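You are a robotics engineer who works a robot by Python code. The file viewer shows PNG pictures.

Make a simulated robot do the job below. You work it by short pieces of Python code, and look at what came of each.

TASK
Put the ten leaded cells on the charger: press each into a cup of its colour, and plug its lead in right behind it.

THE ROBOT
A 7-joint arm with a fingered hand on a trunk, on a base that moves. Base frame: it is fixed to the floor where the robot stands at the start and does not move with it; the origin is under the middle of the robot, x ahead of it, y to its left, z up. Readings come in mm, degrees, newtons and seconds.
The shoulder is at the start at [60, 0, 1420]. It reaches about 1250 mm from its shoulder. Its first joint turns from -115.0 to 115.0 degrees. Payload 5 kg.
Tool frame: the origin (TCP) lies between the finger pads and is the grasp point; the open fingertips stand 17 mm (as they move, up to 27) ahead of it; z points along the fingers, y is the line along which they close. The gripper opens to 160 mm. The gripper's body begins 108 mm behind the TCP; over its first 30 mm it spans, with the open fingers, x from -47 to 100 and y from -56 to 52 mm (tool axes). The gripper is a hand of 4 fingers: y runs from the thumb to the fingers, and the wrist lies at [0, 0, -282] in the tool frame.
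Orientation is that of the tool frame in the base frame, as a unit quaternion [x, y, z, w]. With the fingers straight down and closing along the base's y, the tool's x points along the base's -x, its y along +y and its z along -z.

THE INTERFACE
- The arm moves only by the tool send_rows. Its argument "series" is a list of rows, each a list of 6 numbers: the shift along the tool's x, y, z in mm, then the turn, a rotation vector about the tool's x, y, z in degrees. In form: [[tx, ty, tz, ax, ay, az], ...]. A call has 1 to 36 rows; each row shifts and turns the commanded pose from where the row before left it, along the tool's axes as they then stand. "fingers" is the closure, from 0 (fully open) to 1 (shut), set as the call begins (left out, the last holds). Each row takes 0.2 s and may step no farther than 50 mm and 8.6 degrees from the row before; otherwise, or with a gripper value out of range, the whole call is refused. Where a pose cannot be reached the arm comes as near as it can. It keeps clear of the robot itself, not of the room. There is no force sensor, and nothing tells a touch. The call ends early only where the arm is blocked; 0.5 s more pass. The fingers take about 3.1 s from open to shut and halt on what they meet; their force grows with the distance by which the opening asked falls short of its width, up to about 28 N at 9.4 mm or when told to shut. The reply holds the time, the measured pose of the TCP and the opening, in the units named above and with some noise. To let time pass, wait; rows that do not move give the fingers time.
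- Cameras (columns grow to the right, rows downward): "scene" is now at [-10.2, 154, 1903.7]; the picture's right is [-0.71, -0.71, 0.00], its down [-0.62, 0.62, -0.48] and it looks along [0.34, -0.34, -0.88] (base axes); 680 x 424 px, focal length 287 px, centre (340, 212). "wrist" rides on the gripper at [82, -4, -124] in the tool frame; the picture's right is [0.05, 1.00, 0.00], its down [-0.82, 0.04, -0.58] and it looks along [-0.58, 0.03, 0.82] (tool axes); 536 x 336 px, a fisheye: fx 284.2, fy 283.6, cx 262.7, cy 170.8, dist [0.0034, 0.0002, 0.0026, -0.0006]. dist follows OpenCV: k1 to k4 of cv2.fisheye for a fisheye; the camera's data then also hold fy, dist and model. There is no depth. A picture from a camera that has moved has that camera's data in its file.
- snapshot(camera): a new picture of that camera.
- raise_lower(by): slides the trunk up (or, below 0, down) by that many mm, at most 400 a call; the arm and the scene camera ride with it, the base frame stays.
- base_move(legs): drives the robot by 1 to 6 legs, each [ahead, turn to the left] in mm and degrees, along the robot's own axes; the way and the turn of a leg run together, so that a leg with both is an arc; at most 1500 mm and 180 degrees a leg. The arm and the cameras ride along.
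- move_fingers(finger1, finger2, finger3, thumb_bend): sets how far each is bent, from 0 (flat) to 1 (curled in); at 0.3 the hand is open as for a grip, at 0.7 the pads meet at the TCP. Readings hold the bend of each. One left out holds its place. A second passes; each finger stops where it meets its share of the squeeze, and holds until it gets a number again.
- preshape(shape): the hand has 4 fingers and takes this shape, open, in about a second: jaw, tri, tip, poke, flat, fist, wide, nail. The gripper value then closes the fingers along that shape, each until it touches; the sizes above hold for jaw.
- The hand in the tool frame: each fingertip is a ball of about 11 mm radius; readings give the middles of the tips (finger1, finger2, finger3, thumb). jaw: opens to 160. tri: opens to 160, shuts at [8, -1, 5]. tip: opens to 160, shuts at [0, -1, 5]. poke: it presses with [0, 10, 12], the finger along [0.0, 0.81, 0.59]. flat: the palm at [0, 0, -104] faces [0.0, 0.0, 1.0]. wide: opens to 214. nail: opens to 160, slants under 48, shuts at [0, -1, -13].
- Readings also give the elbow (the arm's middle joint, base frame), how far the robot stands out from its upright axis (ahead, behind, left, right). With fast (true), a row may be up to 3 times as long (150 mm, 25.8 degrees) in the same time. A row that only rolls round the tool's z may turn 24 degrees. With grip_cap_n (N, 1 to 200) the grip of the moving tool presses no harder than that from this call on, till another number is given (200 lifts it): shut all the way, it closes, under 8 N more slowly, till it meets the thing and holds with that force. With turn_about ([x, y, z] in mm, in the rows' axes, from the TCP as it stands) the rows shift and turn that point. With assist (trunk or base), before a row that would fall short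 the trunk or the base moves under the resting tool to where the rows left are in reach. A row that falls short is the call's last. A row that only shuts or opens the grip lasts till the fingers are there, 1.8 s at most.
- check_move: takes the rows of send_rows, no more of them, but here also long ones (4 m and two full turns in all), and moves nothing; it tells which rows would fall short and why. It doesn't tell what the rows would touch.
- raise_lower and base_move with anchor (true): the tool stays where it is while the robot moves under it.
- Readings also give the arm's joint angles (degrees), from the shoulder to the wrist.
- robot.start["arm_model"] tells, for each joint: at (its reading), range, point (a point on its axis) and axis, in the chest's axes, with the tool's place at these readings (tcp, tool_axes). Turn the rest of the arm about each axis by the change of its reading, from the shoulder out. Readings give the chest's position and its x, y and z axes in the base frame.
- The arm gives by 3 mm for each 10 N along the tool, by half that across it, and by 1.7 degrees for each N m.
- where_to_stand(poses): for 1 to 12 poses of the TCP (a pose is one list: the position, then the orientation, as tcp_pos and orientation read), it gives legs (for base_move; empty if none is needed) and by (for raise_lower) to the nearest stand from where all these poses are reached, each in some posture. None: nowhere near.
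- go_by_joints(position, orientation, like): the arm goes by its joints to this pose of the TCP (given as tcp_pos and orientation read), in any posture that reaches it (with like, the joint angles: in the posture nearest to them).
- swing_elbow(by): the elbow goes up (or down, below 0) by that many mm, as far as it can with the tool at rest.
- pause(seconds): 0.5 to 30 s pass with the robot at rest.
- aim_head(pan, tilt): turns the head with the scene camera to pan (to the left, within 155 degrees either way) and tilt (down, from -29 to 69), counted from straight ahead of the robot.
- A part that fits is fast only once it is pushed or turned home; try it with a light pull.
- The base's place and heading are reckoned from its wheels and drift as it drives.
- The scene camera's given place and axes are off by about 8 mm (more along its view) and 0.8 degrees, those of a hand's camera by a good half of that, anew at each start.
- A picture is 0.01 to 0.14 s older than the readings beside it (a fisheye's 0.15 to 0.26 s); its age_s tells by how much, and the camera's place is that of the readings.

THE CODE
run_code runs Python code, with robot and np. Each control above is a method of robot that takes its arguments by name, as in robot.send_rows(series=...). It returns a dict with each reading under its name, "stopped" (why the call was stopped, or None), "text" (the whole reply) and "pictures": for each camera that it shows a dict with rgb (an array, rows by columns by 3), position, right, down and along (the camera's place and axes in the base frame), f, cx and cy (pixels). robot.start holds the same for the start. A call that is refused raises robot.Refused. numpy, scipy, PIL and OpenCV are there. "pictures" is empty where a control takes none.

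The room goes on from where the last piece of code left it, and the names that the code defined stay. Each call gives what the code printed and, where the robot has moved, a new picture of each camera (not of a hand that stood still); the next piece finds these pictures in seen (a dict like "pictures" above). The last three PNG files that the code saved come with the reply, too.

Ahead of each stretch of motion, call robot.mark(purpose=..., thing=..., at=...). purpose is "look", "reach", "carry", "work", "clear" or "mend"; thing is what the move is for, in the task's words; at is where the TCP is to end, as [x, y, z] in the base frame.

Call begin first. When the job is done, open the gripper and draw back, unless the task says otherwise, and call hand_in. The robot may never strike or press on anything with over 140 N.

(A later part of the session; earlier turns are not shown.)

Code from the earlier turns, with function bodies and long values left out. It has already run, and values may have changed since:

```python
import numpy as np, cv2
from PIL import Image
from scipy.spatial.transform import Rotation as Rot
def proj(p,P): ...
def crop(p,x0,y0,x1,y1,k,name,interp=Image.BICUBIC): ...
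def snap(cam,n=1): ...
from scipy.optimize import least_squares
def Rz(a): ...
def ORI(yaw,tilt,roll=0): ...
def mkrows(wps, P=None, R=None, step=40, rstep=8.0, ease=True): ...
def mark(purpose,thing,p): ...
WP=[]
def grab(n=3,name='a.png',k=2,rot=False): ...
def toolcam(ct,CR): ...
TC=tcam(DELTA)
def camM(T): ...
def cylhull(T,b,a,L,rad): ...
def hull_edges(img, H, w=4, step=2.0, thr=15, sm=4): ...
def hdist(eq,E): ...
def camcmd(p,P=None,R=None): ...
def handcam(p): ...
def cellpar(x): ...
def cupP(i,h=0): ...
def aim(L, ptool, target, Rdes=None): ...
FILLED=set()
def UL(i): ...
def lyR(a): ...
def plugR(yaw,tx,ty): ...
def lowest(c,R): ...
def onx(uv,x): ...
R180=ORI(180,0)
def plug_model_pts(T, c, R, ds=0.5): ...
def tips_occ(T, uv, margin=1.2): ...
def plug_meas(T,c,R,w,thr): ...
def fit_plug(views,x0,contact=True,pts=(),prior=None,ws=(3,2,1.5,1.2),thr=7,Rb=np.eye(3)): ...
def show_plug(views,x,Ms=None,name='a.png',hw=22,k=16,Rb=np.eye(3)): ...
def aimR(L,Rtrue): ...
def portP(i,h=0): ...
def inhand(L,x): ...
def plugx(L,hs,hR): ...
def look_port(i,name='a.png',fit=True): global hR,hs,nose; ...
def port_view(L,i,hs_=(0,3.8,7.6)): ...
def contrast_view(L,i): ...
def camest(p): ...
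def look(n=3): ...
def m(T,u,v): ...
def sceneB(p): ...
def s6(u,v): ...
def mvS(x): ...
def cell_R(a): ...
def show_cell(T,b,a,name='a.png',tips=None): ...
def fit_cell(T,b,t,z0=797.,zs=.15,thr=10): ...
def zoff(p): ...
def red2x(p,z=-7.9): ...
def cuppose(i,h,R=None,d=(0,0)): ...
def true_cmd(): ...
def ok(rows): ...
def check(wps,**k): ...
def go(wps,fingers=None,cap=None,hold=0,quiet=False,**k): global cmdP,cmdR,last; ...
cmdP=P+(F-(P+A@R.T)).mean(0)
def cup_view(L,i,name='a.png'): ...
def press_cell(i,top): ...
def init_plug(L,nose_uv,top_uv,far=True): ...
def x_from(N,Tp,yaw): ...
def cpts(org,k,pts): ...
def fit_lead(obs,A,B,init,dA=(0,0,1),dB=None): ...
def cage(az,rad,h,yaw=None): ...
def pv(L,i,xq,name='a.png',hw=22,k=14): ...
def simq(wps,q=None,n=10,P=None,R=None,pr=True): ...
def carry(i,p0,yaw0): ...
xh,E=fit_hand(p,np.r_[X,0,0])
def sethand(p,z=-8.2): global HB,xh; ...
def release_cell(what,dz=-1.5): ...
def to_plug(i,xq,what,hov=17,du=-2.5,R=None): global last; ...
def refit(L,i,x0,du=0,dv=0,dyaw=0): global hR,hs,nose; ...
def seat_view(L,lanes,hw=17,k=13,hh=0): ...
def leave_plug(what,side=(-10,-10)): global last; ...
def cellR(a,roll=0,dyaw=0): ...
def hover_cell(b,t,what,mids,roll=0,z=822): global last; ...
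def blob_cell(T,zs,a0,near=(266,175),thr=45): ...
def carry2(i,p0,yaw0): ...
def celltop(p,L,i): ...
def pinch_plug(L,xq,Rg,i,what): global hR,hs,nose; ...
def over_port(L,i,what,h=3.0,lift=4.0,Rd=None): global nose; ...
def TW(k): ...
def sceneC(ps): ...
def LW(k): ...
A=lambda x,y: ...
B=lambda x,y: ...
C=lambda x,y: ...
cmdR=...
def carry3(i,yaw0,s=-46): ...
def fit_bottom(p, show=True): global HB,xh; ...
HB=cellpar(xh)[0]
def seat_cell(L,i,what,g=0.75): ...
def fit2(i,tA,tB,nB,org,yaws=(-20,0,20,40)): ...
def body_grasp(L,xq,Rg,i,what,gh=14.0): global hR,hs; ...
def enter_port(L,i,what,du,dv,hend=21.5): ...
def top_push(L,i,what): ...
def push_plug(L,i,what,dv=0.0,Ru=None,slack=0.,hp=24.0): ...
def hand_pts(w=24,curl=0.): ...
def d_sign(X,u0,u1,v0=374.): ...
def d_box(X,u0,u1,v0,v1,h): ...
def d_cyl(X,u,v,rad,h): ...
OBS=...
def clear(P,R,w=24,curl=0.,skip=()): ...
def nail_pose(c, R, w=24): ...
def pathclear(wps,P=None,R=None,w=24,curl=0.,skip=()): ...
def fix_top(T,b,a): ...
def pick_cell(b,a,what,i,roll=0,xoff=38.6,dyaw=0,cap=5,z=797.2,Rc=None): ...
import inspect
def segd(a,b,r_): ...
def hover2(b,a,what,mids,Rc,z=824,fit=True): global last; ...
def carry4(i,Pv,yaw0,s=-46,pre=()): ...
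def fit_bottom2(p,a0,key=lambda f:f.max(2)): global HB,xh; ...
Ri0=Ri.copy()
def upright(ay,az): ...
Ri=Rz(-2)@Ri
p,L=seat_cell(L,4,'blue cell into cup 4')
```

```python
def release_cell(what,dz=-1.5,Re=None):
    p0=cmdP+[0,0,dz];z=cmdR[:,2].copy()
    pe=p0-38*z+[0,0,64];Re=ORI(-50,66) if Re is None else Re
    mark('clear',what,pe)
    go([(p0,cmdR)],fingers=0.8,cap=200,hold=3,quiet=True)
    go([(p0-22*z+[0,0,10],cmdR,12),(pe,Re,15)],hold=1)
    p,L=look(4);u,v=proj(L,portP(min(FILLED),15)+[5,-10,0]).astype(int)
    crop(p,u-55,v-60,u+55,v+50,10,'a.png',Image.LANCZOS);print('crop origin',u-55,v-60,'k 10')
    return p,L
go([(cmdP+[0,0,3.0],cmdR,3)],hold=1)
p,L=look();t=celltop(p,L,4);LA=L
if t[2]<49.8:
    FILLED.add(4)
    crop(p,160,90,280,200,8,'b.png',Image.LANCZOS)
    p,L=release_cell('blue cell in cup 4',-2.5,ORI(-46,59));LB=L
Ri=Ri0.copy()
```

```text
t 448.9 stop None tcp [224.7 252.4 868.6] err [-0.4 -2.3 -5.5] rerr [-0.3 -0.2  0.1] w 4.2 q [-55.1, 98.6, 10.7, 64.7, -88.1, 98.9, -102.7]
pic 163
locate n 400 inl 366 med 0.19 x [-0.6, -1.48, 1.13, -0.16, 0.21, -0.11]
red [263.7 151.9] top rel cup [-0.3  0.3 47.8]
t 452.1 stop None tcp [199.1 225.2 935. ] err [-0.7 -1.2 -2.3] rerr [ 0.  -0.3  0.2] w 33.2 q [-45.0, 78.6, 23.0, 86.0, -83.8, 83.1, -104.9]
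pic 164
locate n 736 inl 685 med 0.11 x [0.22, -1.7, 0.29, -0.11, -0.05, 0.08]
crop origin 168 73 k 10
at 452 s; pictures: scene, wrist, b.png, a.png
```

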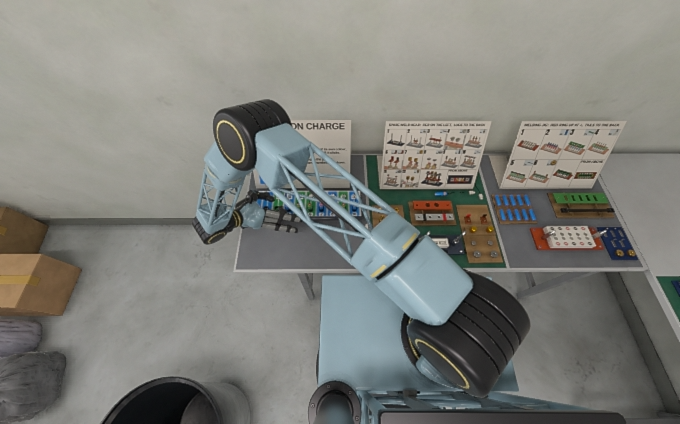

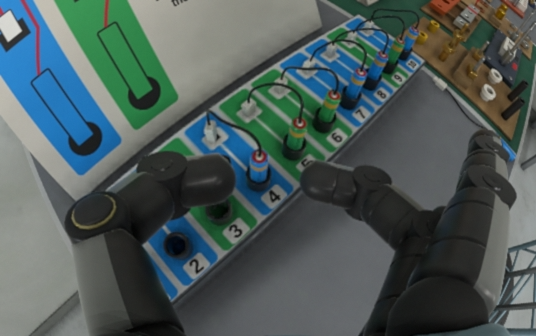

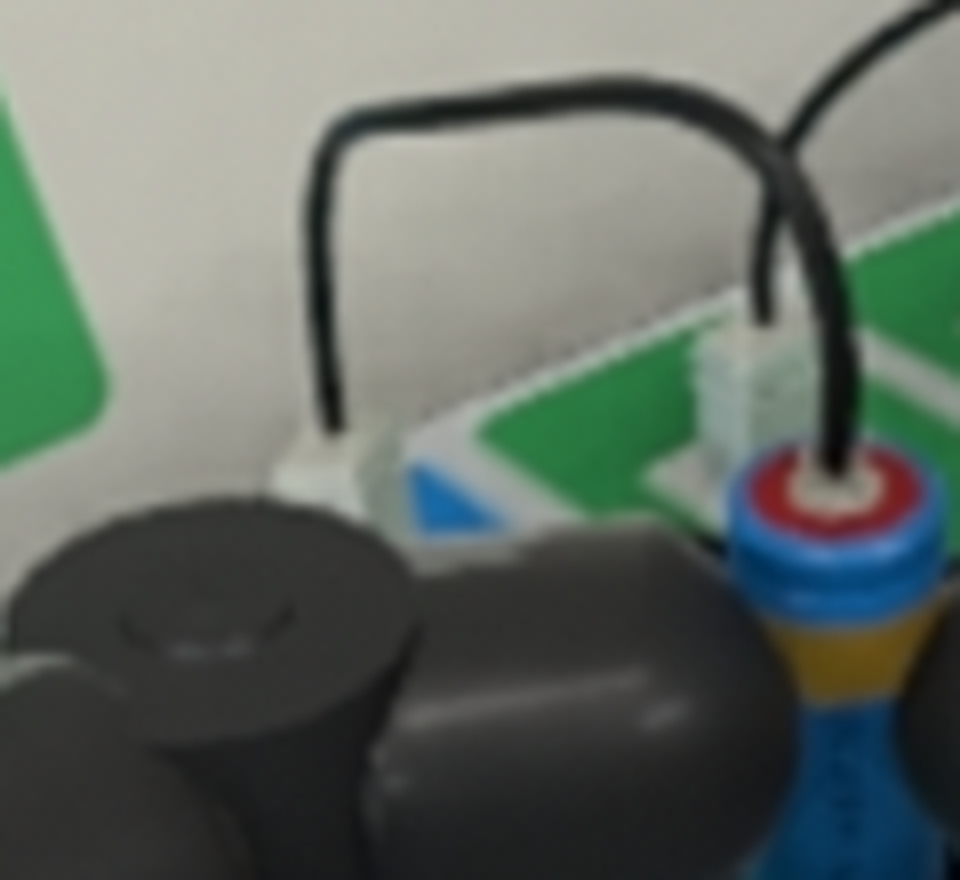

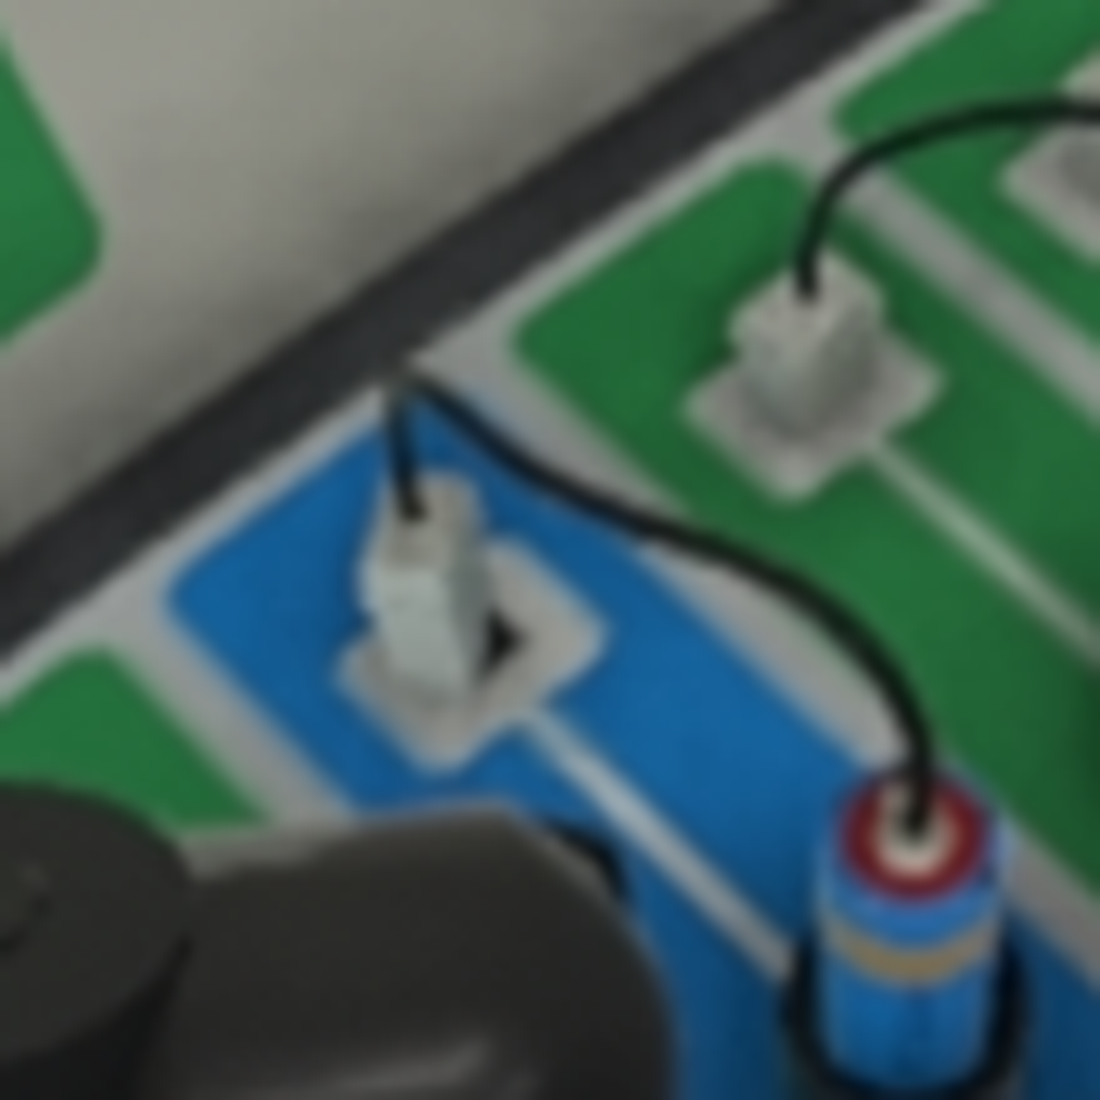

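```python
tA=(np.array([160,90])+np.array([335,438])/8-np.array([205,90]))*6
xq=fit2(4,tuple(tA),(415,522),(455,675),(168,73),yaws=(20,35,50))
```

```text
nose [-3.2 -1.8  1.5] tops [array([-2.4,  1.1, 24.9]), array([ 7.1, 18.5, -4.7])]
top [-2.   1.9 23.6] [0.1, 0.1]
plug [215.4, 308.2, 842.8, 38.9, -7.6, 2.3] n [80, 166] med 0.20
plug [215.4, 308.2, 842.8, 39.0, -7.6, 2.3] n [80, 166] med 0.21
plug [215.4, 308.1, 842.8, 39.0, -7.9, 2.4] n [80, 165] med 0.20
[-2.6 -0.4  8.2 38.9 -7.6  2.3]
at 452 s; pictures: a.png
```

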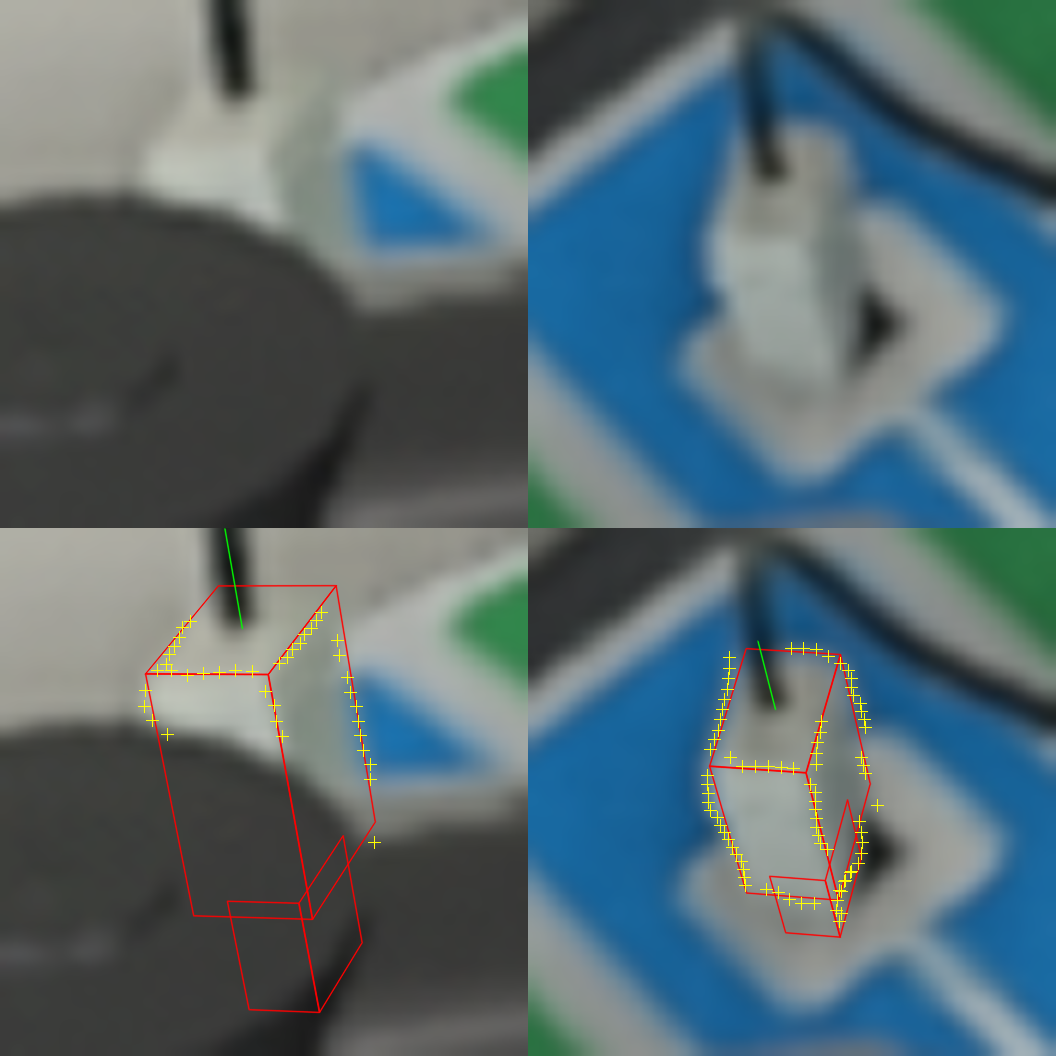

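```python
Rg=plugR(39,-5,2)@R180
p,L,Rg=to_plug(4,xq,'plug of cell 4',hov=4,du=0,R=Rg)
LC=L
x,Ms=fit_plug([LB,LC],xq,True,prior=(xq,np.array([2,2,2,10,5,5])));show_plug([LB,LC],x,Ms,'b.png',k=12);print(x-np.r_[portP(4),0,0,0])
```

```text
20 every row is in reach
t 457.6 stop None tcp [217.7 310.9 876.4] err [-0.6 -2.7 -4.2] rerr [-0.2 -0.2  0.2] w 20.1 q [-9.9, 77.6, 36.4, 83.1, -53.7, 41.1, -62.7]
pic 165
locate n 468 inl 408 med 0.29 x [-2.25, -1.64, -1.53, -0.62, -0.1, -0.14]
[-1.7  1.4 40.5] [[29.9, 123.5, -12.6], [0.6, 20.2, 6.0], [-30.4, 119.3, -10.4], [-0.1, -21.9, 4.4]]
plug [215.6, 308.0, 842.8, 36.7, -9.1, 2.5] n [159, 112] med 0.18
[-2.4 -0.6  8.2 36.7 -9.1  2.5]
at 458 s; pictures: scene, wrist, a.png, b.png
```

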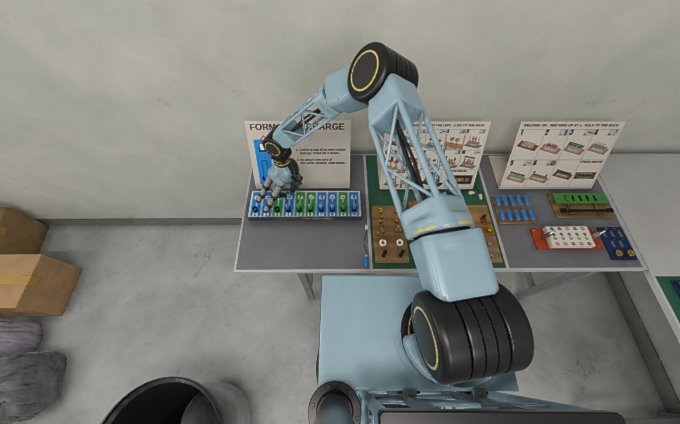

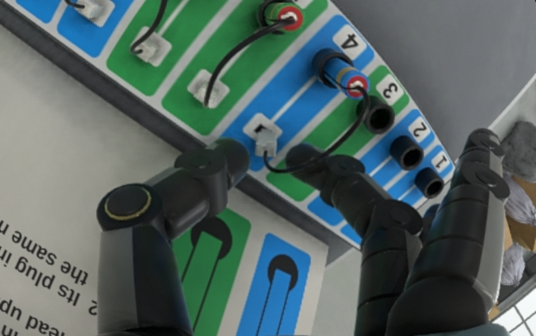

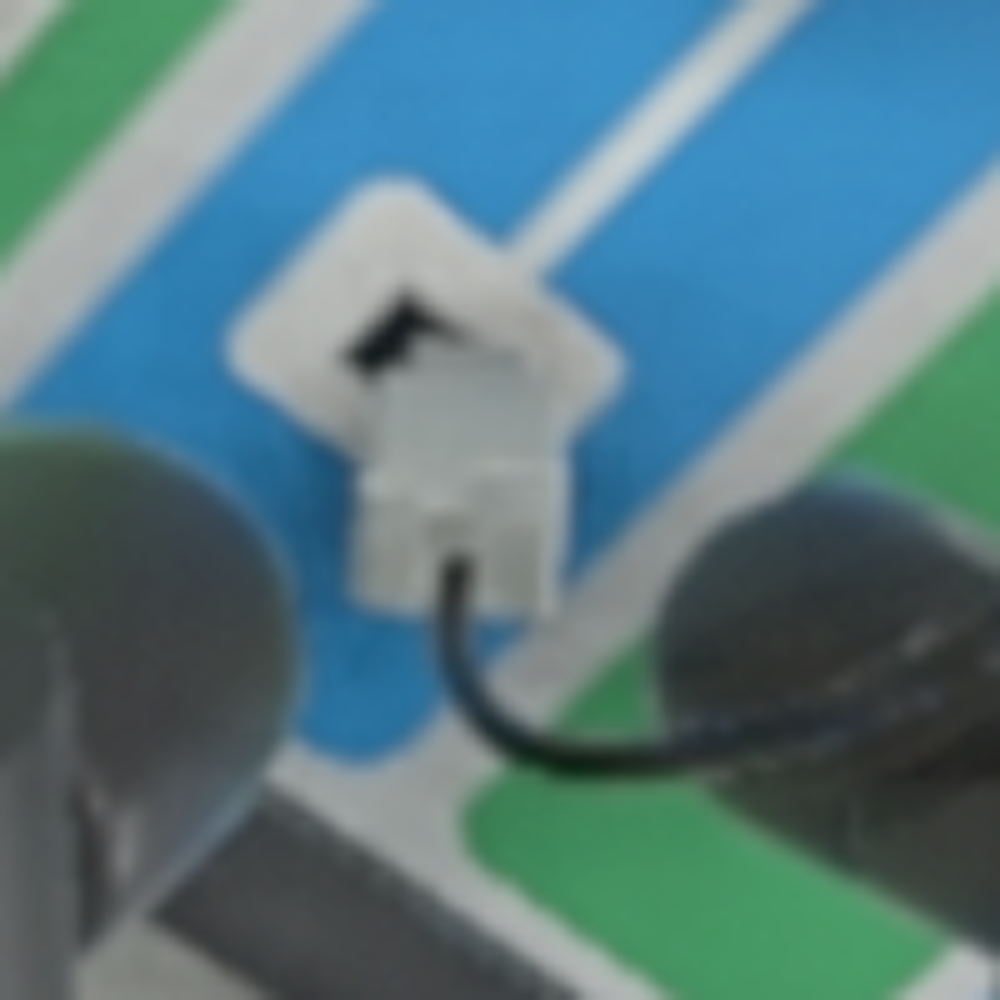

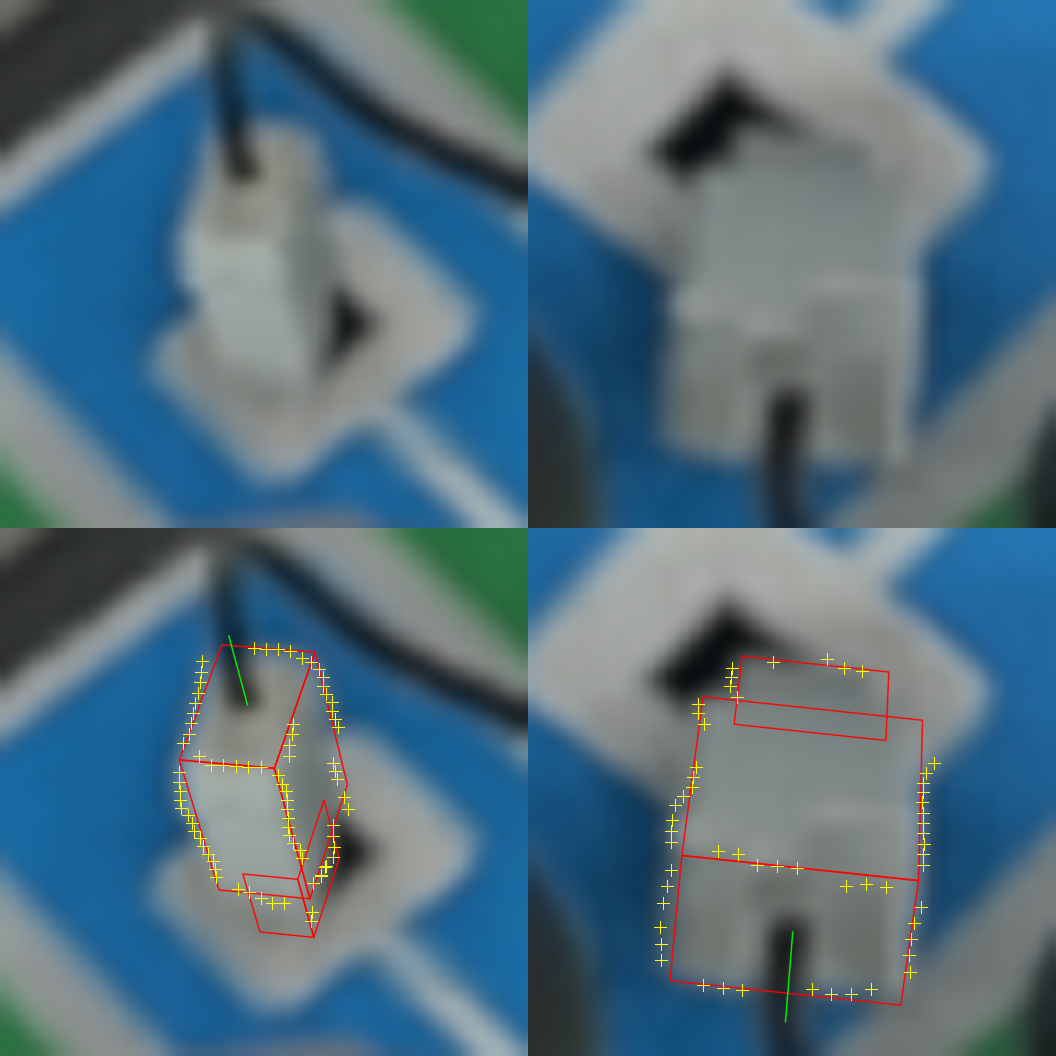

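```python
Rg=plugR(37,-7,2.5)@R180
p,L=body_grasp(LC,x,Rg,4,'plug of cell 4')
p,L,x0=over_port(L,4,'plug of cell 4',h=3,lift=8)
```

```text
t 460.6 stop None tcp [218.3 312.9 863.5] err [ 1.  -1.6 -3.7] rerr [ 0.1 -0.1  0.3] w 8.5 q [-9.6, 79.4, 36.7, 81.3, -52.6, 41.4, -63.1]
pic 166
locate n 406 inl 340 med 0.29 x [-3.24, -2.09, -0.32, -0.35, 0.07, -0.05]
[[30.4, 108.8, -1.2], [0.0, 12.7, 6.0], [-30.3, 105.1, 0.3], [-0.1, -17.3, 4.2]] [-3.1  2.5 28.2]
plug [215.6, 308.3, 842.8, 37.2, -8.3, 1.8] n [54] med 0.05
[ 1.3 -1.  20.1] [[0.0, -1.0, -0.03], [-1.0, -0.0, -0.0], [0.0, 0.03, -1.0]]
t 463.3 stop None tcp [219.8 311.1 866.3] err [ 0.5 -1.6 -3.4] rerr [-0.1 -0.2  0.2] w 8.5 q [-20.6, 72.2, 21.9, 87.0, -49.5, 29.7, -18.8]
pic 167
locate n 771 inl 701 med 0.20 x [-4.53, -2.27, -0.23, -0.17, -0.0, -0.12]
pred [-1.3 -0.2 10.5 -0.1  0.2 -0.1] tool h 30.66447582496903
nose rel port [-1.3 -0.2  2.9]
at 463 s; pictures: scene, wrist, b.png, a.png
```

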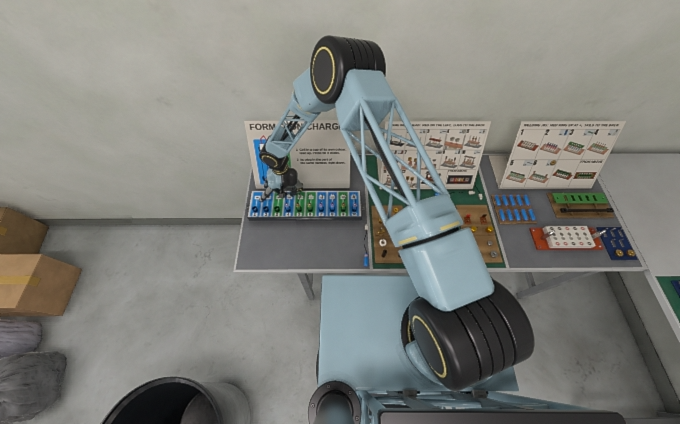

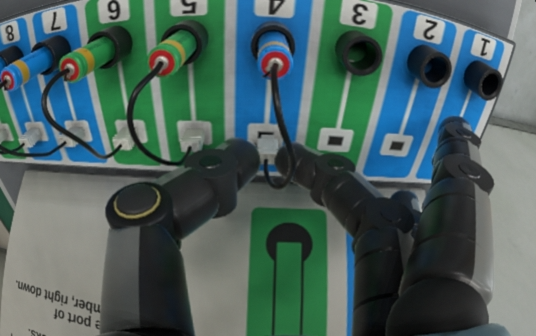

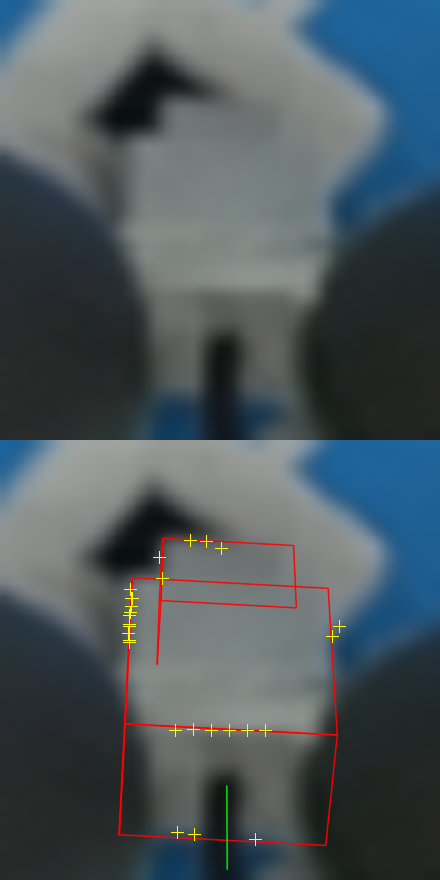

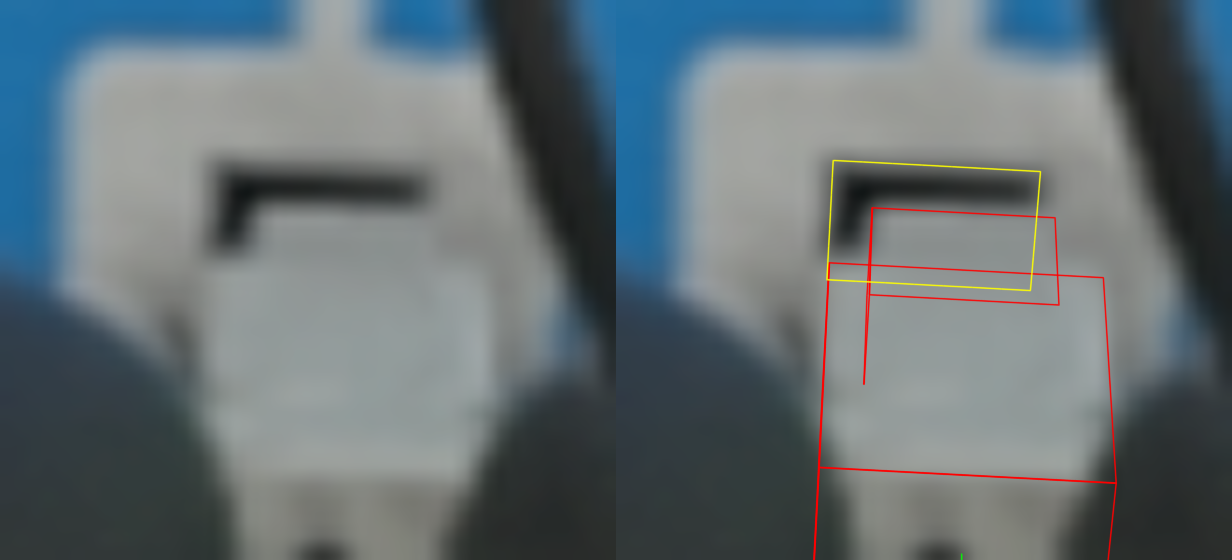

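```python
p,L=enter_port(L,4,'plug of cell 4 into port 4',1.3,0.2,hend=23.0)
```

```text
t 464.8 stop None tcp [219.2 311.7 859.9] err [-1.4 -1.2 -0.7] rerr [ 0.1 -0.2  0.1] w 9.1 q [-20.8, 72.9, 21.6, 86.4, -49.6, 29.3, -18.9]
pic 168
locate n 742 inl 659 med 0.21 x [-2.69, -1.32, -0.26, -0.1, 0.1, -0.07]
[-1.4  1.7 24.1]
at 465 s; pictures: scene, wrist, a.png
```

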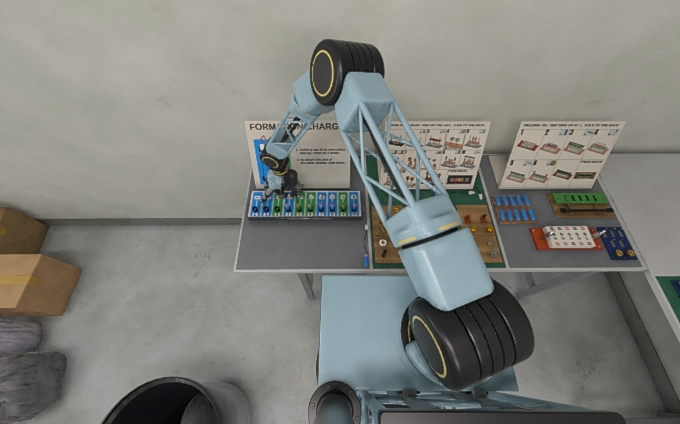

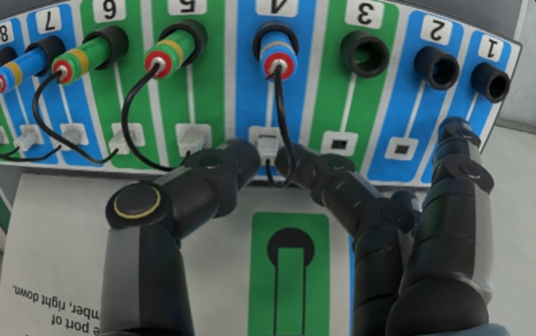

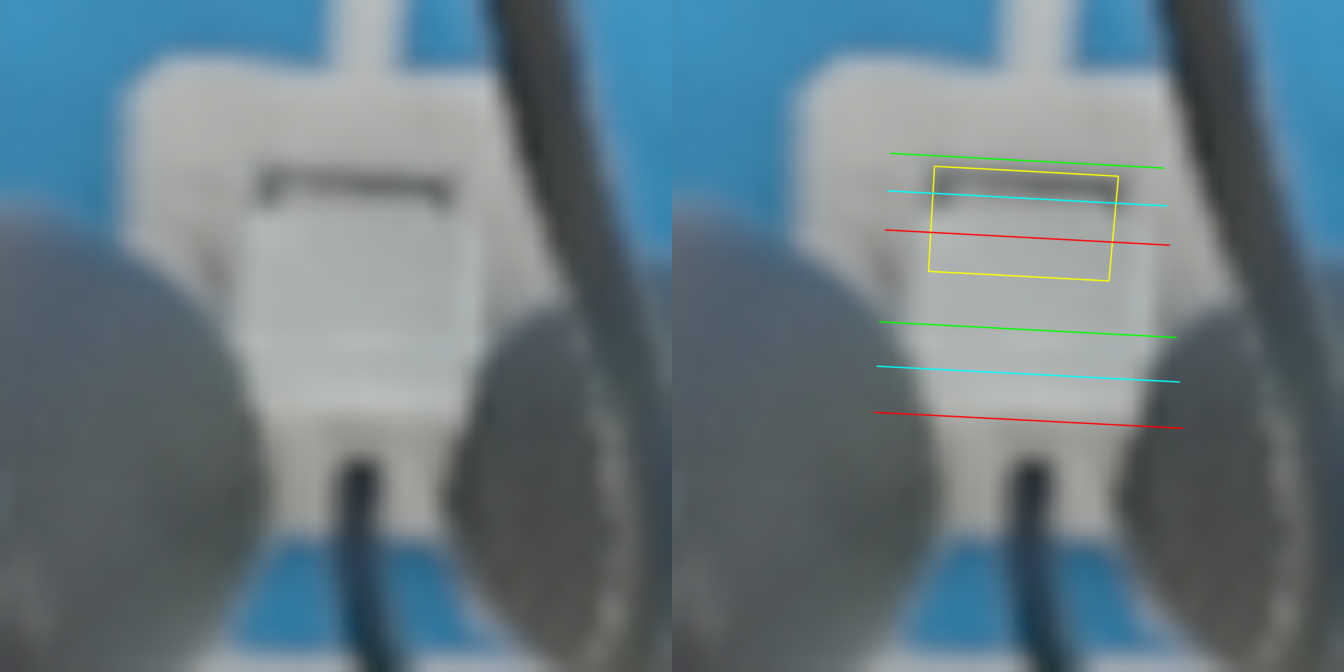

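```python
p,L=top_push(L,4,'plug of cell 4 into port 4')
p,L=push_plug(L,4,'plug of cell 4 into port 4',0.0,hp=23)
```

```text
pic 169
locate n 801 inl 736 med 0.20 x [-2.23, -1.13, 0.01, -0.23, -0.12, -0.07]
[-0.2 -0.4 37.7] [[29.5, 112.0, -3.6], [0.2, 9.8, 7.7], [-30.0, 112.3, -5.3], [0.0, -11.6, 4.5]]
t 471.4 stop None tcp [217.9 308.4 865.7] err [-2.8 -2.9  4. ] rerr [ 0.1 -0.   0.2] w 0.0 q [-19.0, 73.2, 23.9, 85.7, -47.8, 31.7, -21.9]
pic 170
locate n 749 inl 694 med 0.20 x [-3.03, -1.35, -0.52, -0.14, 0.19, -0.04]
pushed [-1.9 -1.2 30.5] [0.0, 9.2, 7.0] [-0.3, -11.5, 5.1]
t 472.7 stop None tcp [218.9 308.5 870.6] err [-1.7 -2.8 -3.5] rerr [-0.3 -0.3  0.2] w 0.0 q [-18.8, 72.7, 24.0, 86.2, -47.5, 32.1, -22.1]
pic 171
locate n 785 inl 712 med 0.21 x [-2.18, -1.04, -0.4, -0.32, -0.09, -0.06]
pulled [ 0.3 -0.9 34.6]
at 473 s; pictures: scene, wrist, c.png, a.png, b.png
```

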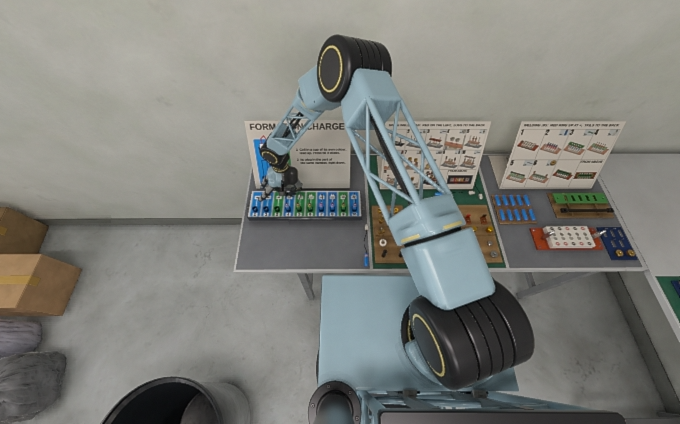

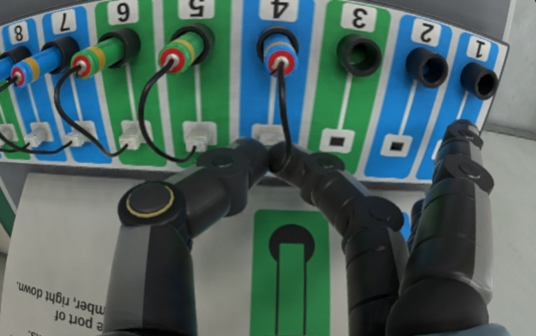

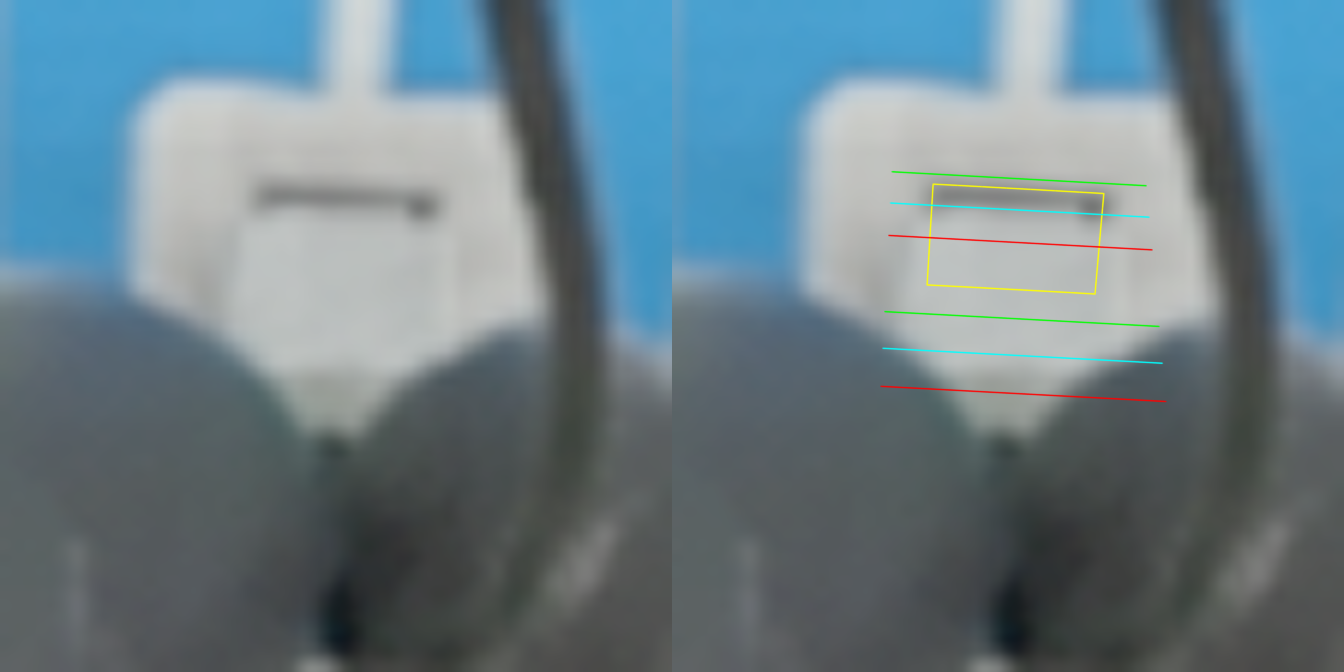

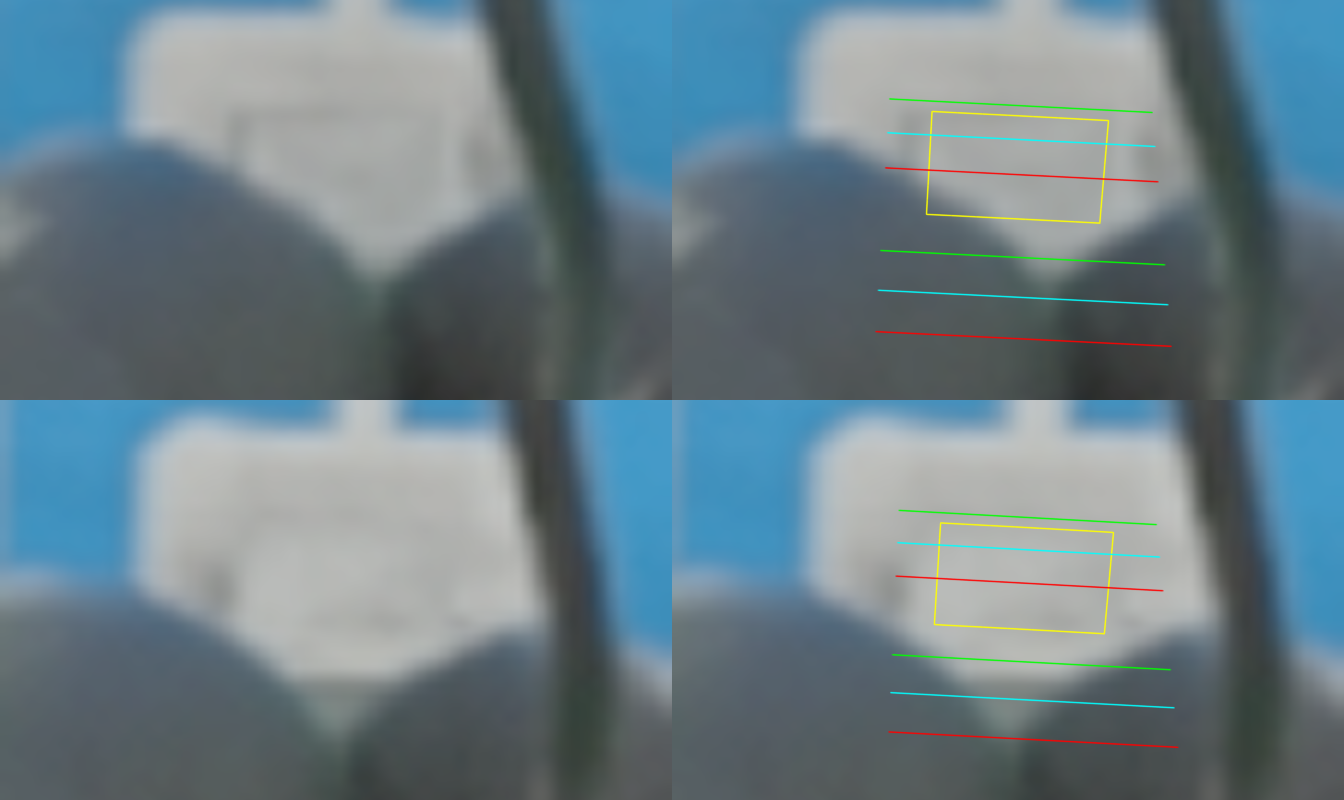

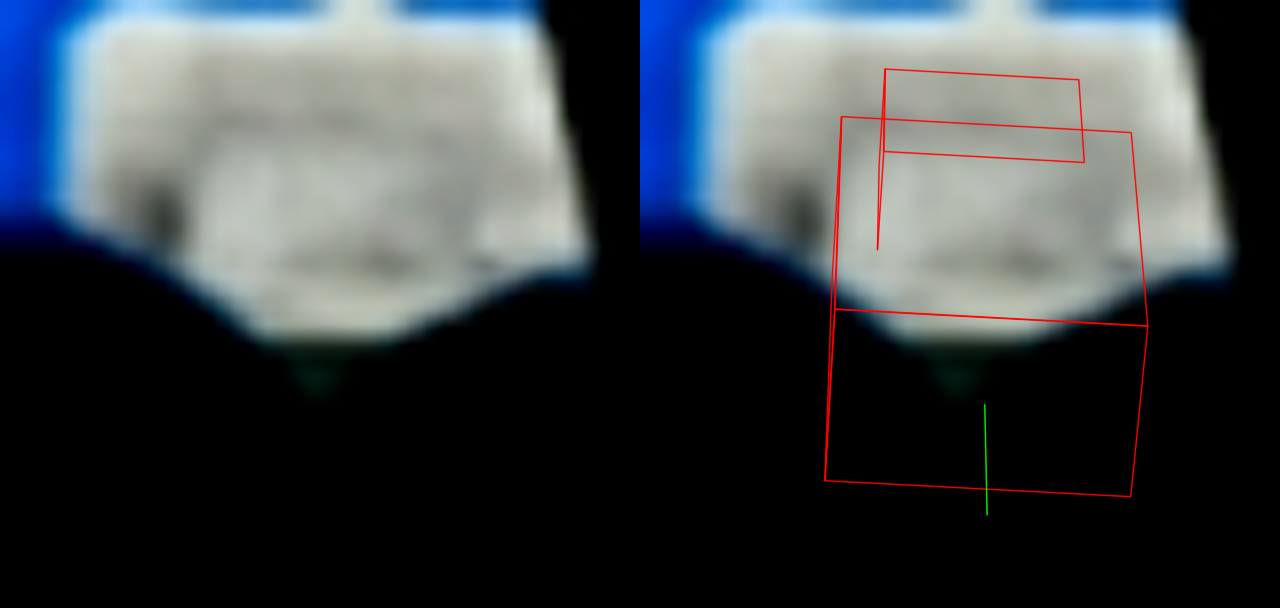

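```python
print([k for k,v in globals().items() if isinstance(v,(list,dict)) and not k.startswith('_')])
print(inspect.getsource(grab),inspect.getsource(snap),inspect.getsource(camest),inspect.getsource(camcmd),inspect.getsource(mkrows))
sc=robot.snapshot(camera='scene')['pictures']['scene']
Image.fromarray(sc['rgb'][150:240,420:520]).resize((1200,1080),Image.LANCZOS).save('a.png')
```

```text
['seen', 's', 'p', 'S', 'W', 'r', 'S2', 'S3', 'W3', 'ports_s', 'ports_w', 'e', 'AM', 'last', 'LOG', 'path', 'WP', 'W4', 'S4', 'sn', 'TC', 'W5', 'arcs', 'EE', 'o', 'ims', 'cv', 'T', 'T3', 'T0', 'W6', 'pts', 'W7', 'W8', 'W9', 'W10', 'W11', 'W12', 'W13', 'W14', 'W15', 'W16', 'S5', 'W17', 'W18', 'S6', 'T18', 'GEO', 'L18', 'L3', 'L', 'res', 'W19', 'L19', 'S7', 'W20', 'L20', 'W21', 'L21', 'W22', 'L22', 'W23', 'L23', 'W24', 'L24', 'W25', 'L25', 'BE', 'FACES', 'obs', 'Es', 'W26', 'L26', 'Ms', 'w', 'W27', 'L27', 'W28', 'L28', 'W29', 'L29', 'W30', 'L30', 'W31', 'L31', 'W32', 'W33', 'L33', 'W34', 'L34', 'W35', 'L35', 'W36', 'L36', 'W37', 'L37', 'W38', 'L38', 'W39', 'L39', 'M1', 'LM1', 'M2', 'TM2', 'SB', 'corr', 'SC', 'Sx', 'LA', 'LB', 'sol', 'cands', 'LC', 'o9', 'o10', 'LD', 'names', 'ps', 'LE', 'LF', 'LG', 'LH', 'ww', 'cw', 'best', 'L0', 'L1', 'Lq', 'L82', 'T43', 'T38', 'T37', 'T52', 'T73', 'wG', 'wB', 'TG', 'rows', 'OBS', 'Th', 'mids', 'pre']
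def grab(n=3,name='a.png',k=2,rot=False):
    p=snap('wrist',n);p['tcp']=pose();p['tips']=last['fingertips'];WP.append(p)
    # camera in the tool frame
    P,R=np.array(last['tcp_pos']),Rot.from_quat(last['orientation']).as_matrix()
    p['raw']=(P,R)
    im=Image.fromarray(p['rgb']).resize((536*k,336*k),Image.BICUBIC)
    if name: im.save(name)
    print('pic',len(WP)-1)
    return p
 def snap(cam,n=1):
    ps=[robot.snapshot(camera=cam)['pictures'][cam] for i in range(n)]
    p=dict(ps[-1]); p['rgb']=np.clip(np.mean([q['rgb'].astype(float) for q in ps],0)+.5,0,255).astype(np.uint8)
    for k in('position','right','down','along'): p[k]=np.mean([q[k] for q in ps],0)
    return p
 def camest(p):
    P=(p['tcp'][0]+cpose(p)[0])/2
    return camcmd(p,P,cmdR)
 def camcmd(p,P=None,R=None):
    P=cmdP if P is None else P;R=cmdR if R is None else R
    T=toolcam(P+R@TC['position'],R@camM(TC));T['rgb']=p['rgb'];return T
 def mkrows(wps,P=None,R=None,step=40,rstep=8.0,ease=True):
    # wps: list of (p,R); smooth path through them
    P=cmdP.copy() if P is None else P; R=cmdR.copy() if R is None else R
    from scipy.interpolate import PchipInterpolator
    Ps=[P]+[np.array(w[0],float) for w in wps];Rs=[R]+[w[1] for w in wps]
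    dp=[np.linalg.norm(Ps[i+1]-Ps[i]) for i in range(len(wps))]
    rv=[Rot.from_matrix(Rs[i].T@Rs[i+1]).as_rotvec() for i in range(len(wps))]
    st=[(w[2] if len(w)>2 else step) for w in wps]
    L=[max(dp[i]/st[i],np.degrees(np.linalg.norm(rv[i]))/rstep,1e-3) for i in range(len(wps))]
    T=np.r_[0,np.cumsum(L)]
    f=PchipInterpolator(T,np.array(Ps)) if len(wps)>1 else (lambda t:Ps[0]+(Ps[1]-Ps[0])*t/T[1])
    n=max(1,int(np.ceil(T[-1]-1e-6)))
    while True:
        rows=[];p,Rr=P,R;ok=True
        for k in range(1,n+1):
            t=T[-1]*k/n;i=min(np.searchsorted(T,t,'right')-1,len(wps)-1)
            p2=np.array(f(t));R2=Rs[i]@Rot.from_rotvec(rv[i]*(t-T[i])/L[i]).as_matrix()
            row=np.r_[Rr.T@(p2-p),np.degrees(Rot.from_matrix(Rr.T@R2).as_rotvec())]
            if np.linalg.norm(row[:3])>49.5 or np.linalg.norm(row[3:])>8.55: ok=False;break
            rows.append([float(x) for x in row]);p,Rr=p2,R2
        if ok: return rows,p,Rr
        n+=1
at 473 s; pictures: a.png
```

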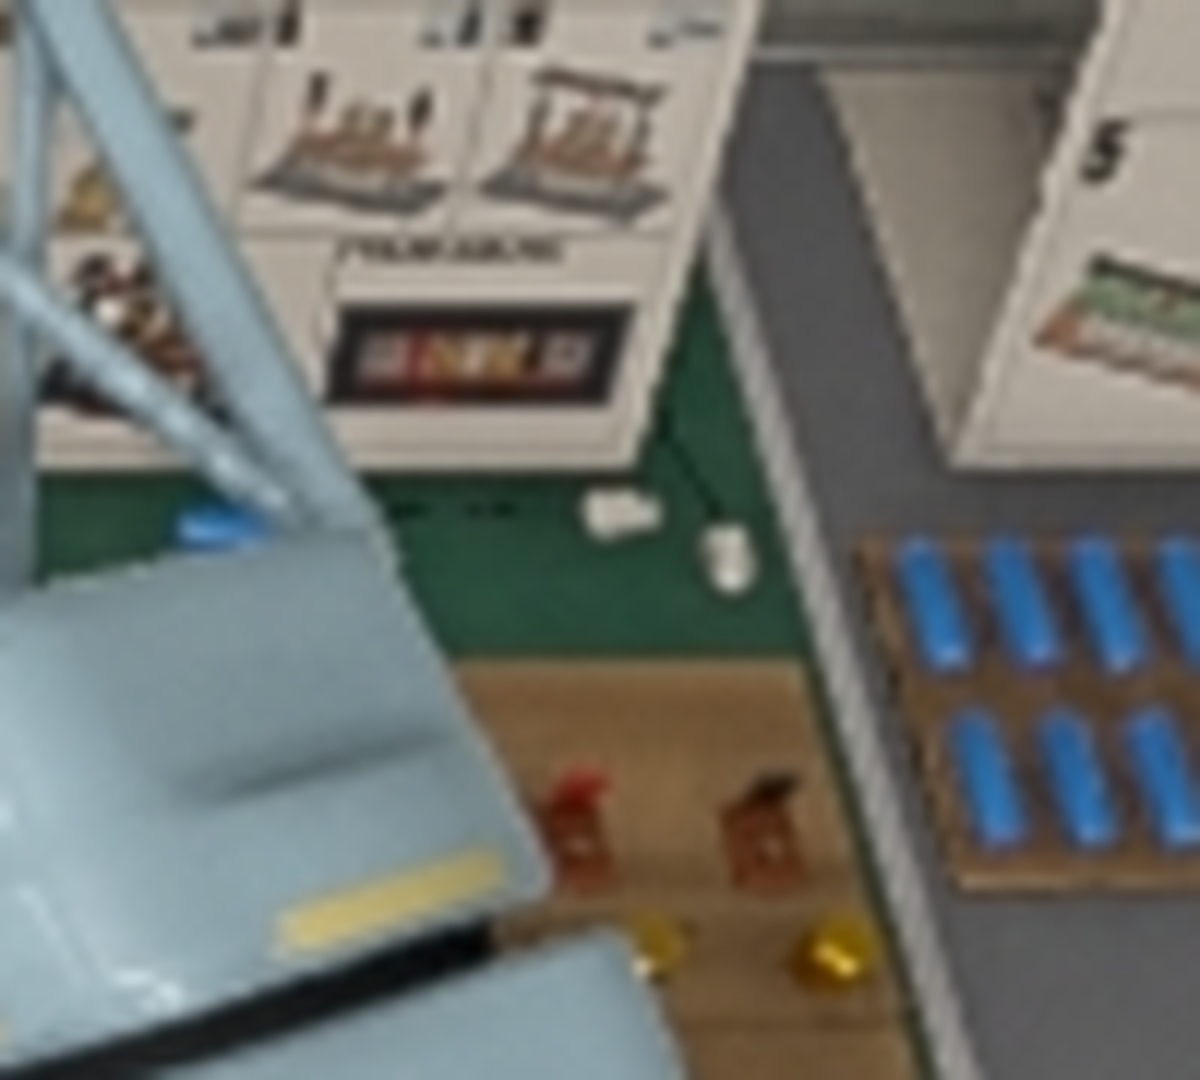

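```python
OBS['plugE']=segd((1026,351,801),(1042,351,801),6)
OBS['cellE']=segd((868,341,804),(910,343.5,804),7)
for yaw in(180,190,195,200,210):
    for ro in(0,-3):
        R=ORI(yaw,0,ro);P=nail_pose(np.array([1069,334.]),R,22);print(yaw,ro,clear(P,R,22)[:4])
P0=cmdP+[-18,-22,105];R0_=Rz(12)@cmdR
Rg=ORI(195,0,-3)
w=[(np.array([420,275,1000.]),ORI(195,0)),(np.array([900,285,960.]),ORI(195,0)),(np.array([1069,325,880.]),Rg),(np.array([1069,332,835.]),Rg,20)]
q=simq([(P0,R0_)]+w)
print(pathclear(w,P0,R0_))
for k,p_ in enumerate(WP):
    T=toolcam(p_['tcp'][0]+p_['tcp'][1]@TC['position'],p_['tcp'][1]@camM(TC)) if 'tcp' in p_ else None
    if T is None: continue
    X=np.array([1060,400,800.]);d=X-T['position'];uv=proj(T,X)
    if d@T['along']>0 and 0<uv[0]<536 and 0<uv[1]<336 and np.linalg.norm(d)<650: print(k,np.round(uv),round(np.linalg.norm(d)),np.round(T['position']))
```

```text
180 0 [(-6.1, 'cellboard', 'thumb1'), (2.4, 'plugE', 'f2a'), (3.4, 'mat', 'f1a'), (5.0, 'sign2', 'f3a')]
180 -3 [(-7.9, 'cellboard', 'thumb1'), (3.4, 'plugE', 'f2a'), (8.2, 'mat', 'thumb2'), (8.7, 'sign2', 'f3a')]
190 0 [(-6.2, 'cellboard', 'thumb ip'), (0.4, 'board3', 'f1a'), (3.4, 'mat', 'f1a'), (6.0, 'plugE', 'f2a')]
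190 -3 [(-8.0, 'cellboard', 'thumb ip'), (6.8, 'plugE', 'f2a'), (7.5, 'board3', 'f1a'), (8.2, 'mat', 'thumb2')]
195 0 [(-5.9, 'cellboard', 'thumb ip'), (0.4, 'board3', 'f1a'), (3.4, 'mat', 'f1a'), (7.9, 'plugE', 'f2a')]
195 -3 [(-7.7, 'cellboard', 'thumb ip'), (7.5, 'board3', 'f1a'), (8.2, 'mat', 'thumb2'), (8.6, 'plugE', 'f2a')]
200 0 [(-5.1, 'cellboard', 'thumb ip'), (0.4, 'board3', 'f1a'), (3.4, 'mat', 'f1a'), (9.8, 'plugE', 'f2a')]
200 -3 [(-6.7, 'cellboard', 'thumb ip'), (7.5, 'board3', 'f1a'), (8.2, 'mat', 'thumb2'), (10.4, 'plugE', 'f2a')]
210 0 [(-4.8, 'lugL', 'f1a'), (0.3, 'cellboard', 'thumb ip'), (0.4, 'board3', 'f1a'), (3.4, 'mat', 'f1a')]
210 -3 [(-4.6, 'lugL', 'f1a'), (-0.4, 'cellboard', 'thumb ip'), (7.5, 'board3', 'f1a'), (8.2, 'mat', 'thumb2')]
[-16.0, 63.0, 30.0, 93.0, -48.0, 37.0, -31.0] 0.0
[1.0, 54.0, 27.0, 113.0, -54.0, 27.0, -40.0] 0.0
[47.0, 61.0, 28.0, 105.0, -56.0, 30.0, -86.0] 0.0
[57.0, 78.0, 34.0, 77.0, -51.0, 43.0, -112.0] 0.0
[56.0, 83.0, 33.0, 72.0, -51.0, 42.0, -112.0] 0.0
[((26.6, 'cellboard', 'thumb1'), [1069.0, 332.0, 835.0]), ((45.2, 'cellboard', 'thumb1'), [1069.0, 330.0, 854.0]), ((62.0, 'lugL', 'f1a'), [1069.0, 327.0, 873.0])]
38 [144. 166.] 506 [ 867.  128. 1181.]
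at 473 s; pictures: none, as the robot has not moved
```

```python
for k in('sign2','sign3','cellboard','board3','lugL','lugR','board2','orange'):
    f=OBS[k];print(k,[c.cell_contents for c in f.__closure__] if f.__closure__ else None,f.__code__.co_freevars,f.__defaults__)
p_=WP[38]
Image.fromarray(p_['rgb']).resize((1072,672),Image.BICUBIC).save('a.png')
crop(p_,90,110,220,240,8,'b.png',Image.LANCZOS)
```

```text
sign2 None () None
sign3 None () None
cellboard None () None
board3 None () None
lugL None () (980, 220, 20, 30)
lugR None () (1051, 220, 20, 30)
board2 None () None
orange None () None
at 473 s; pictures: a.png, b.png
```

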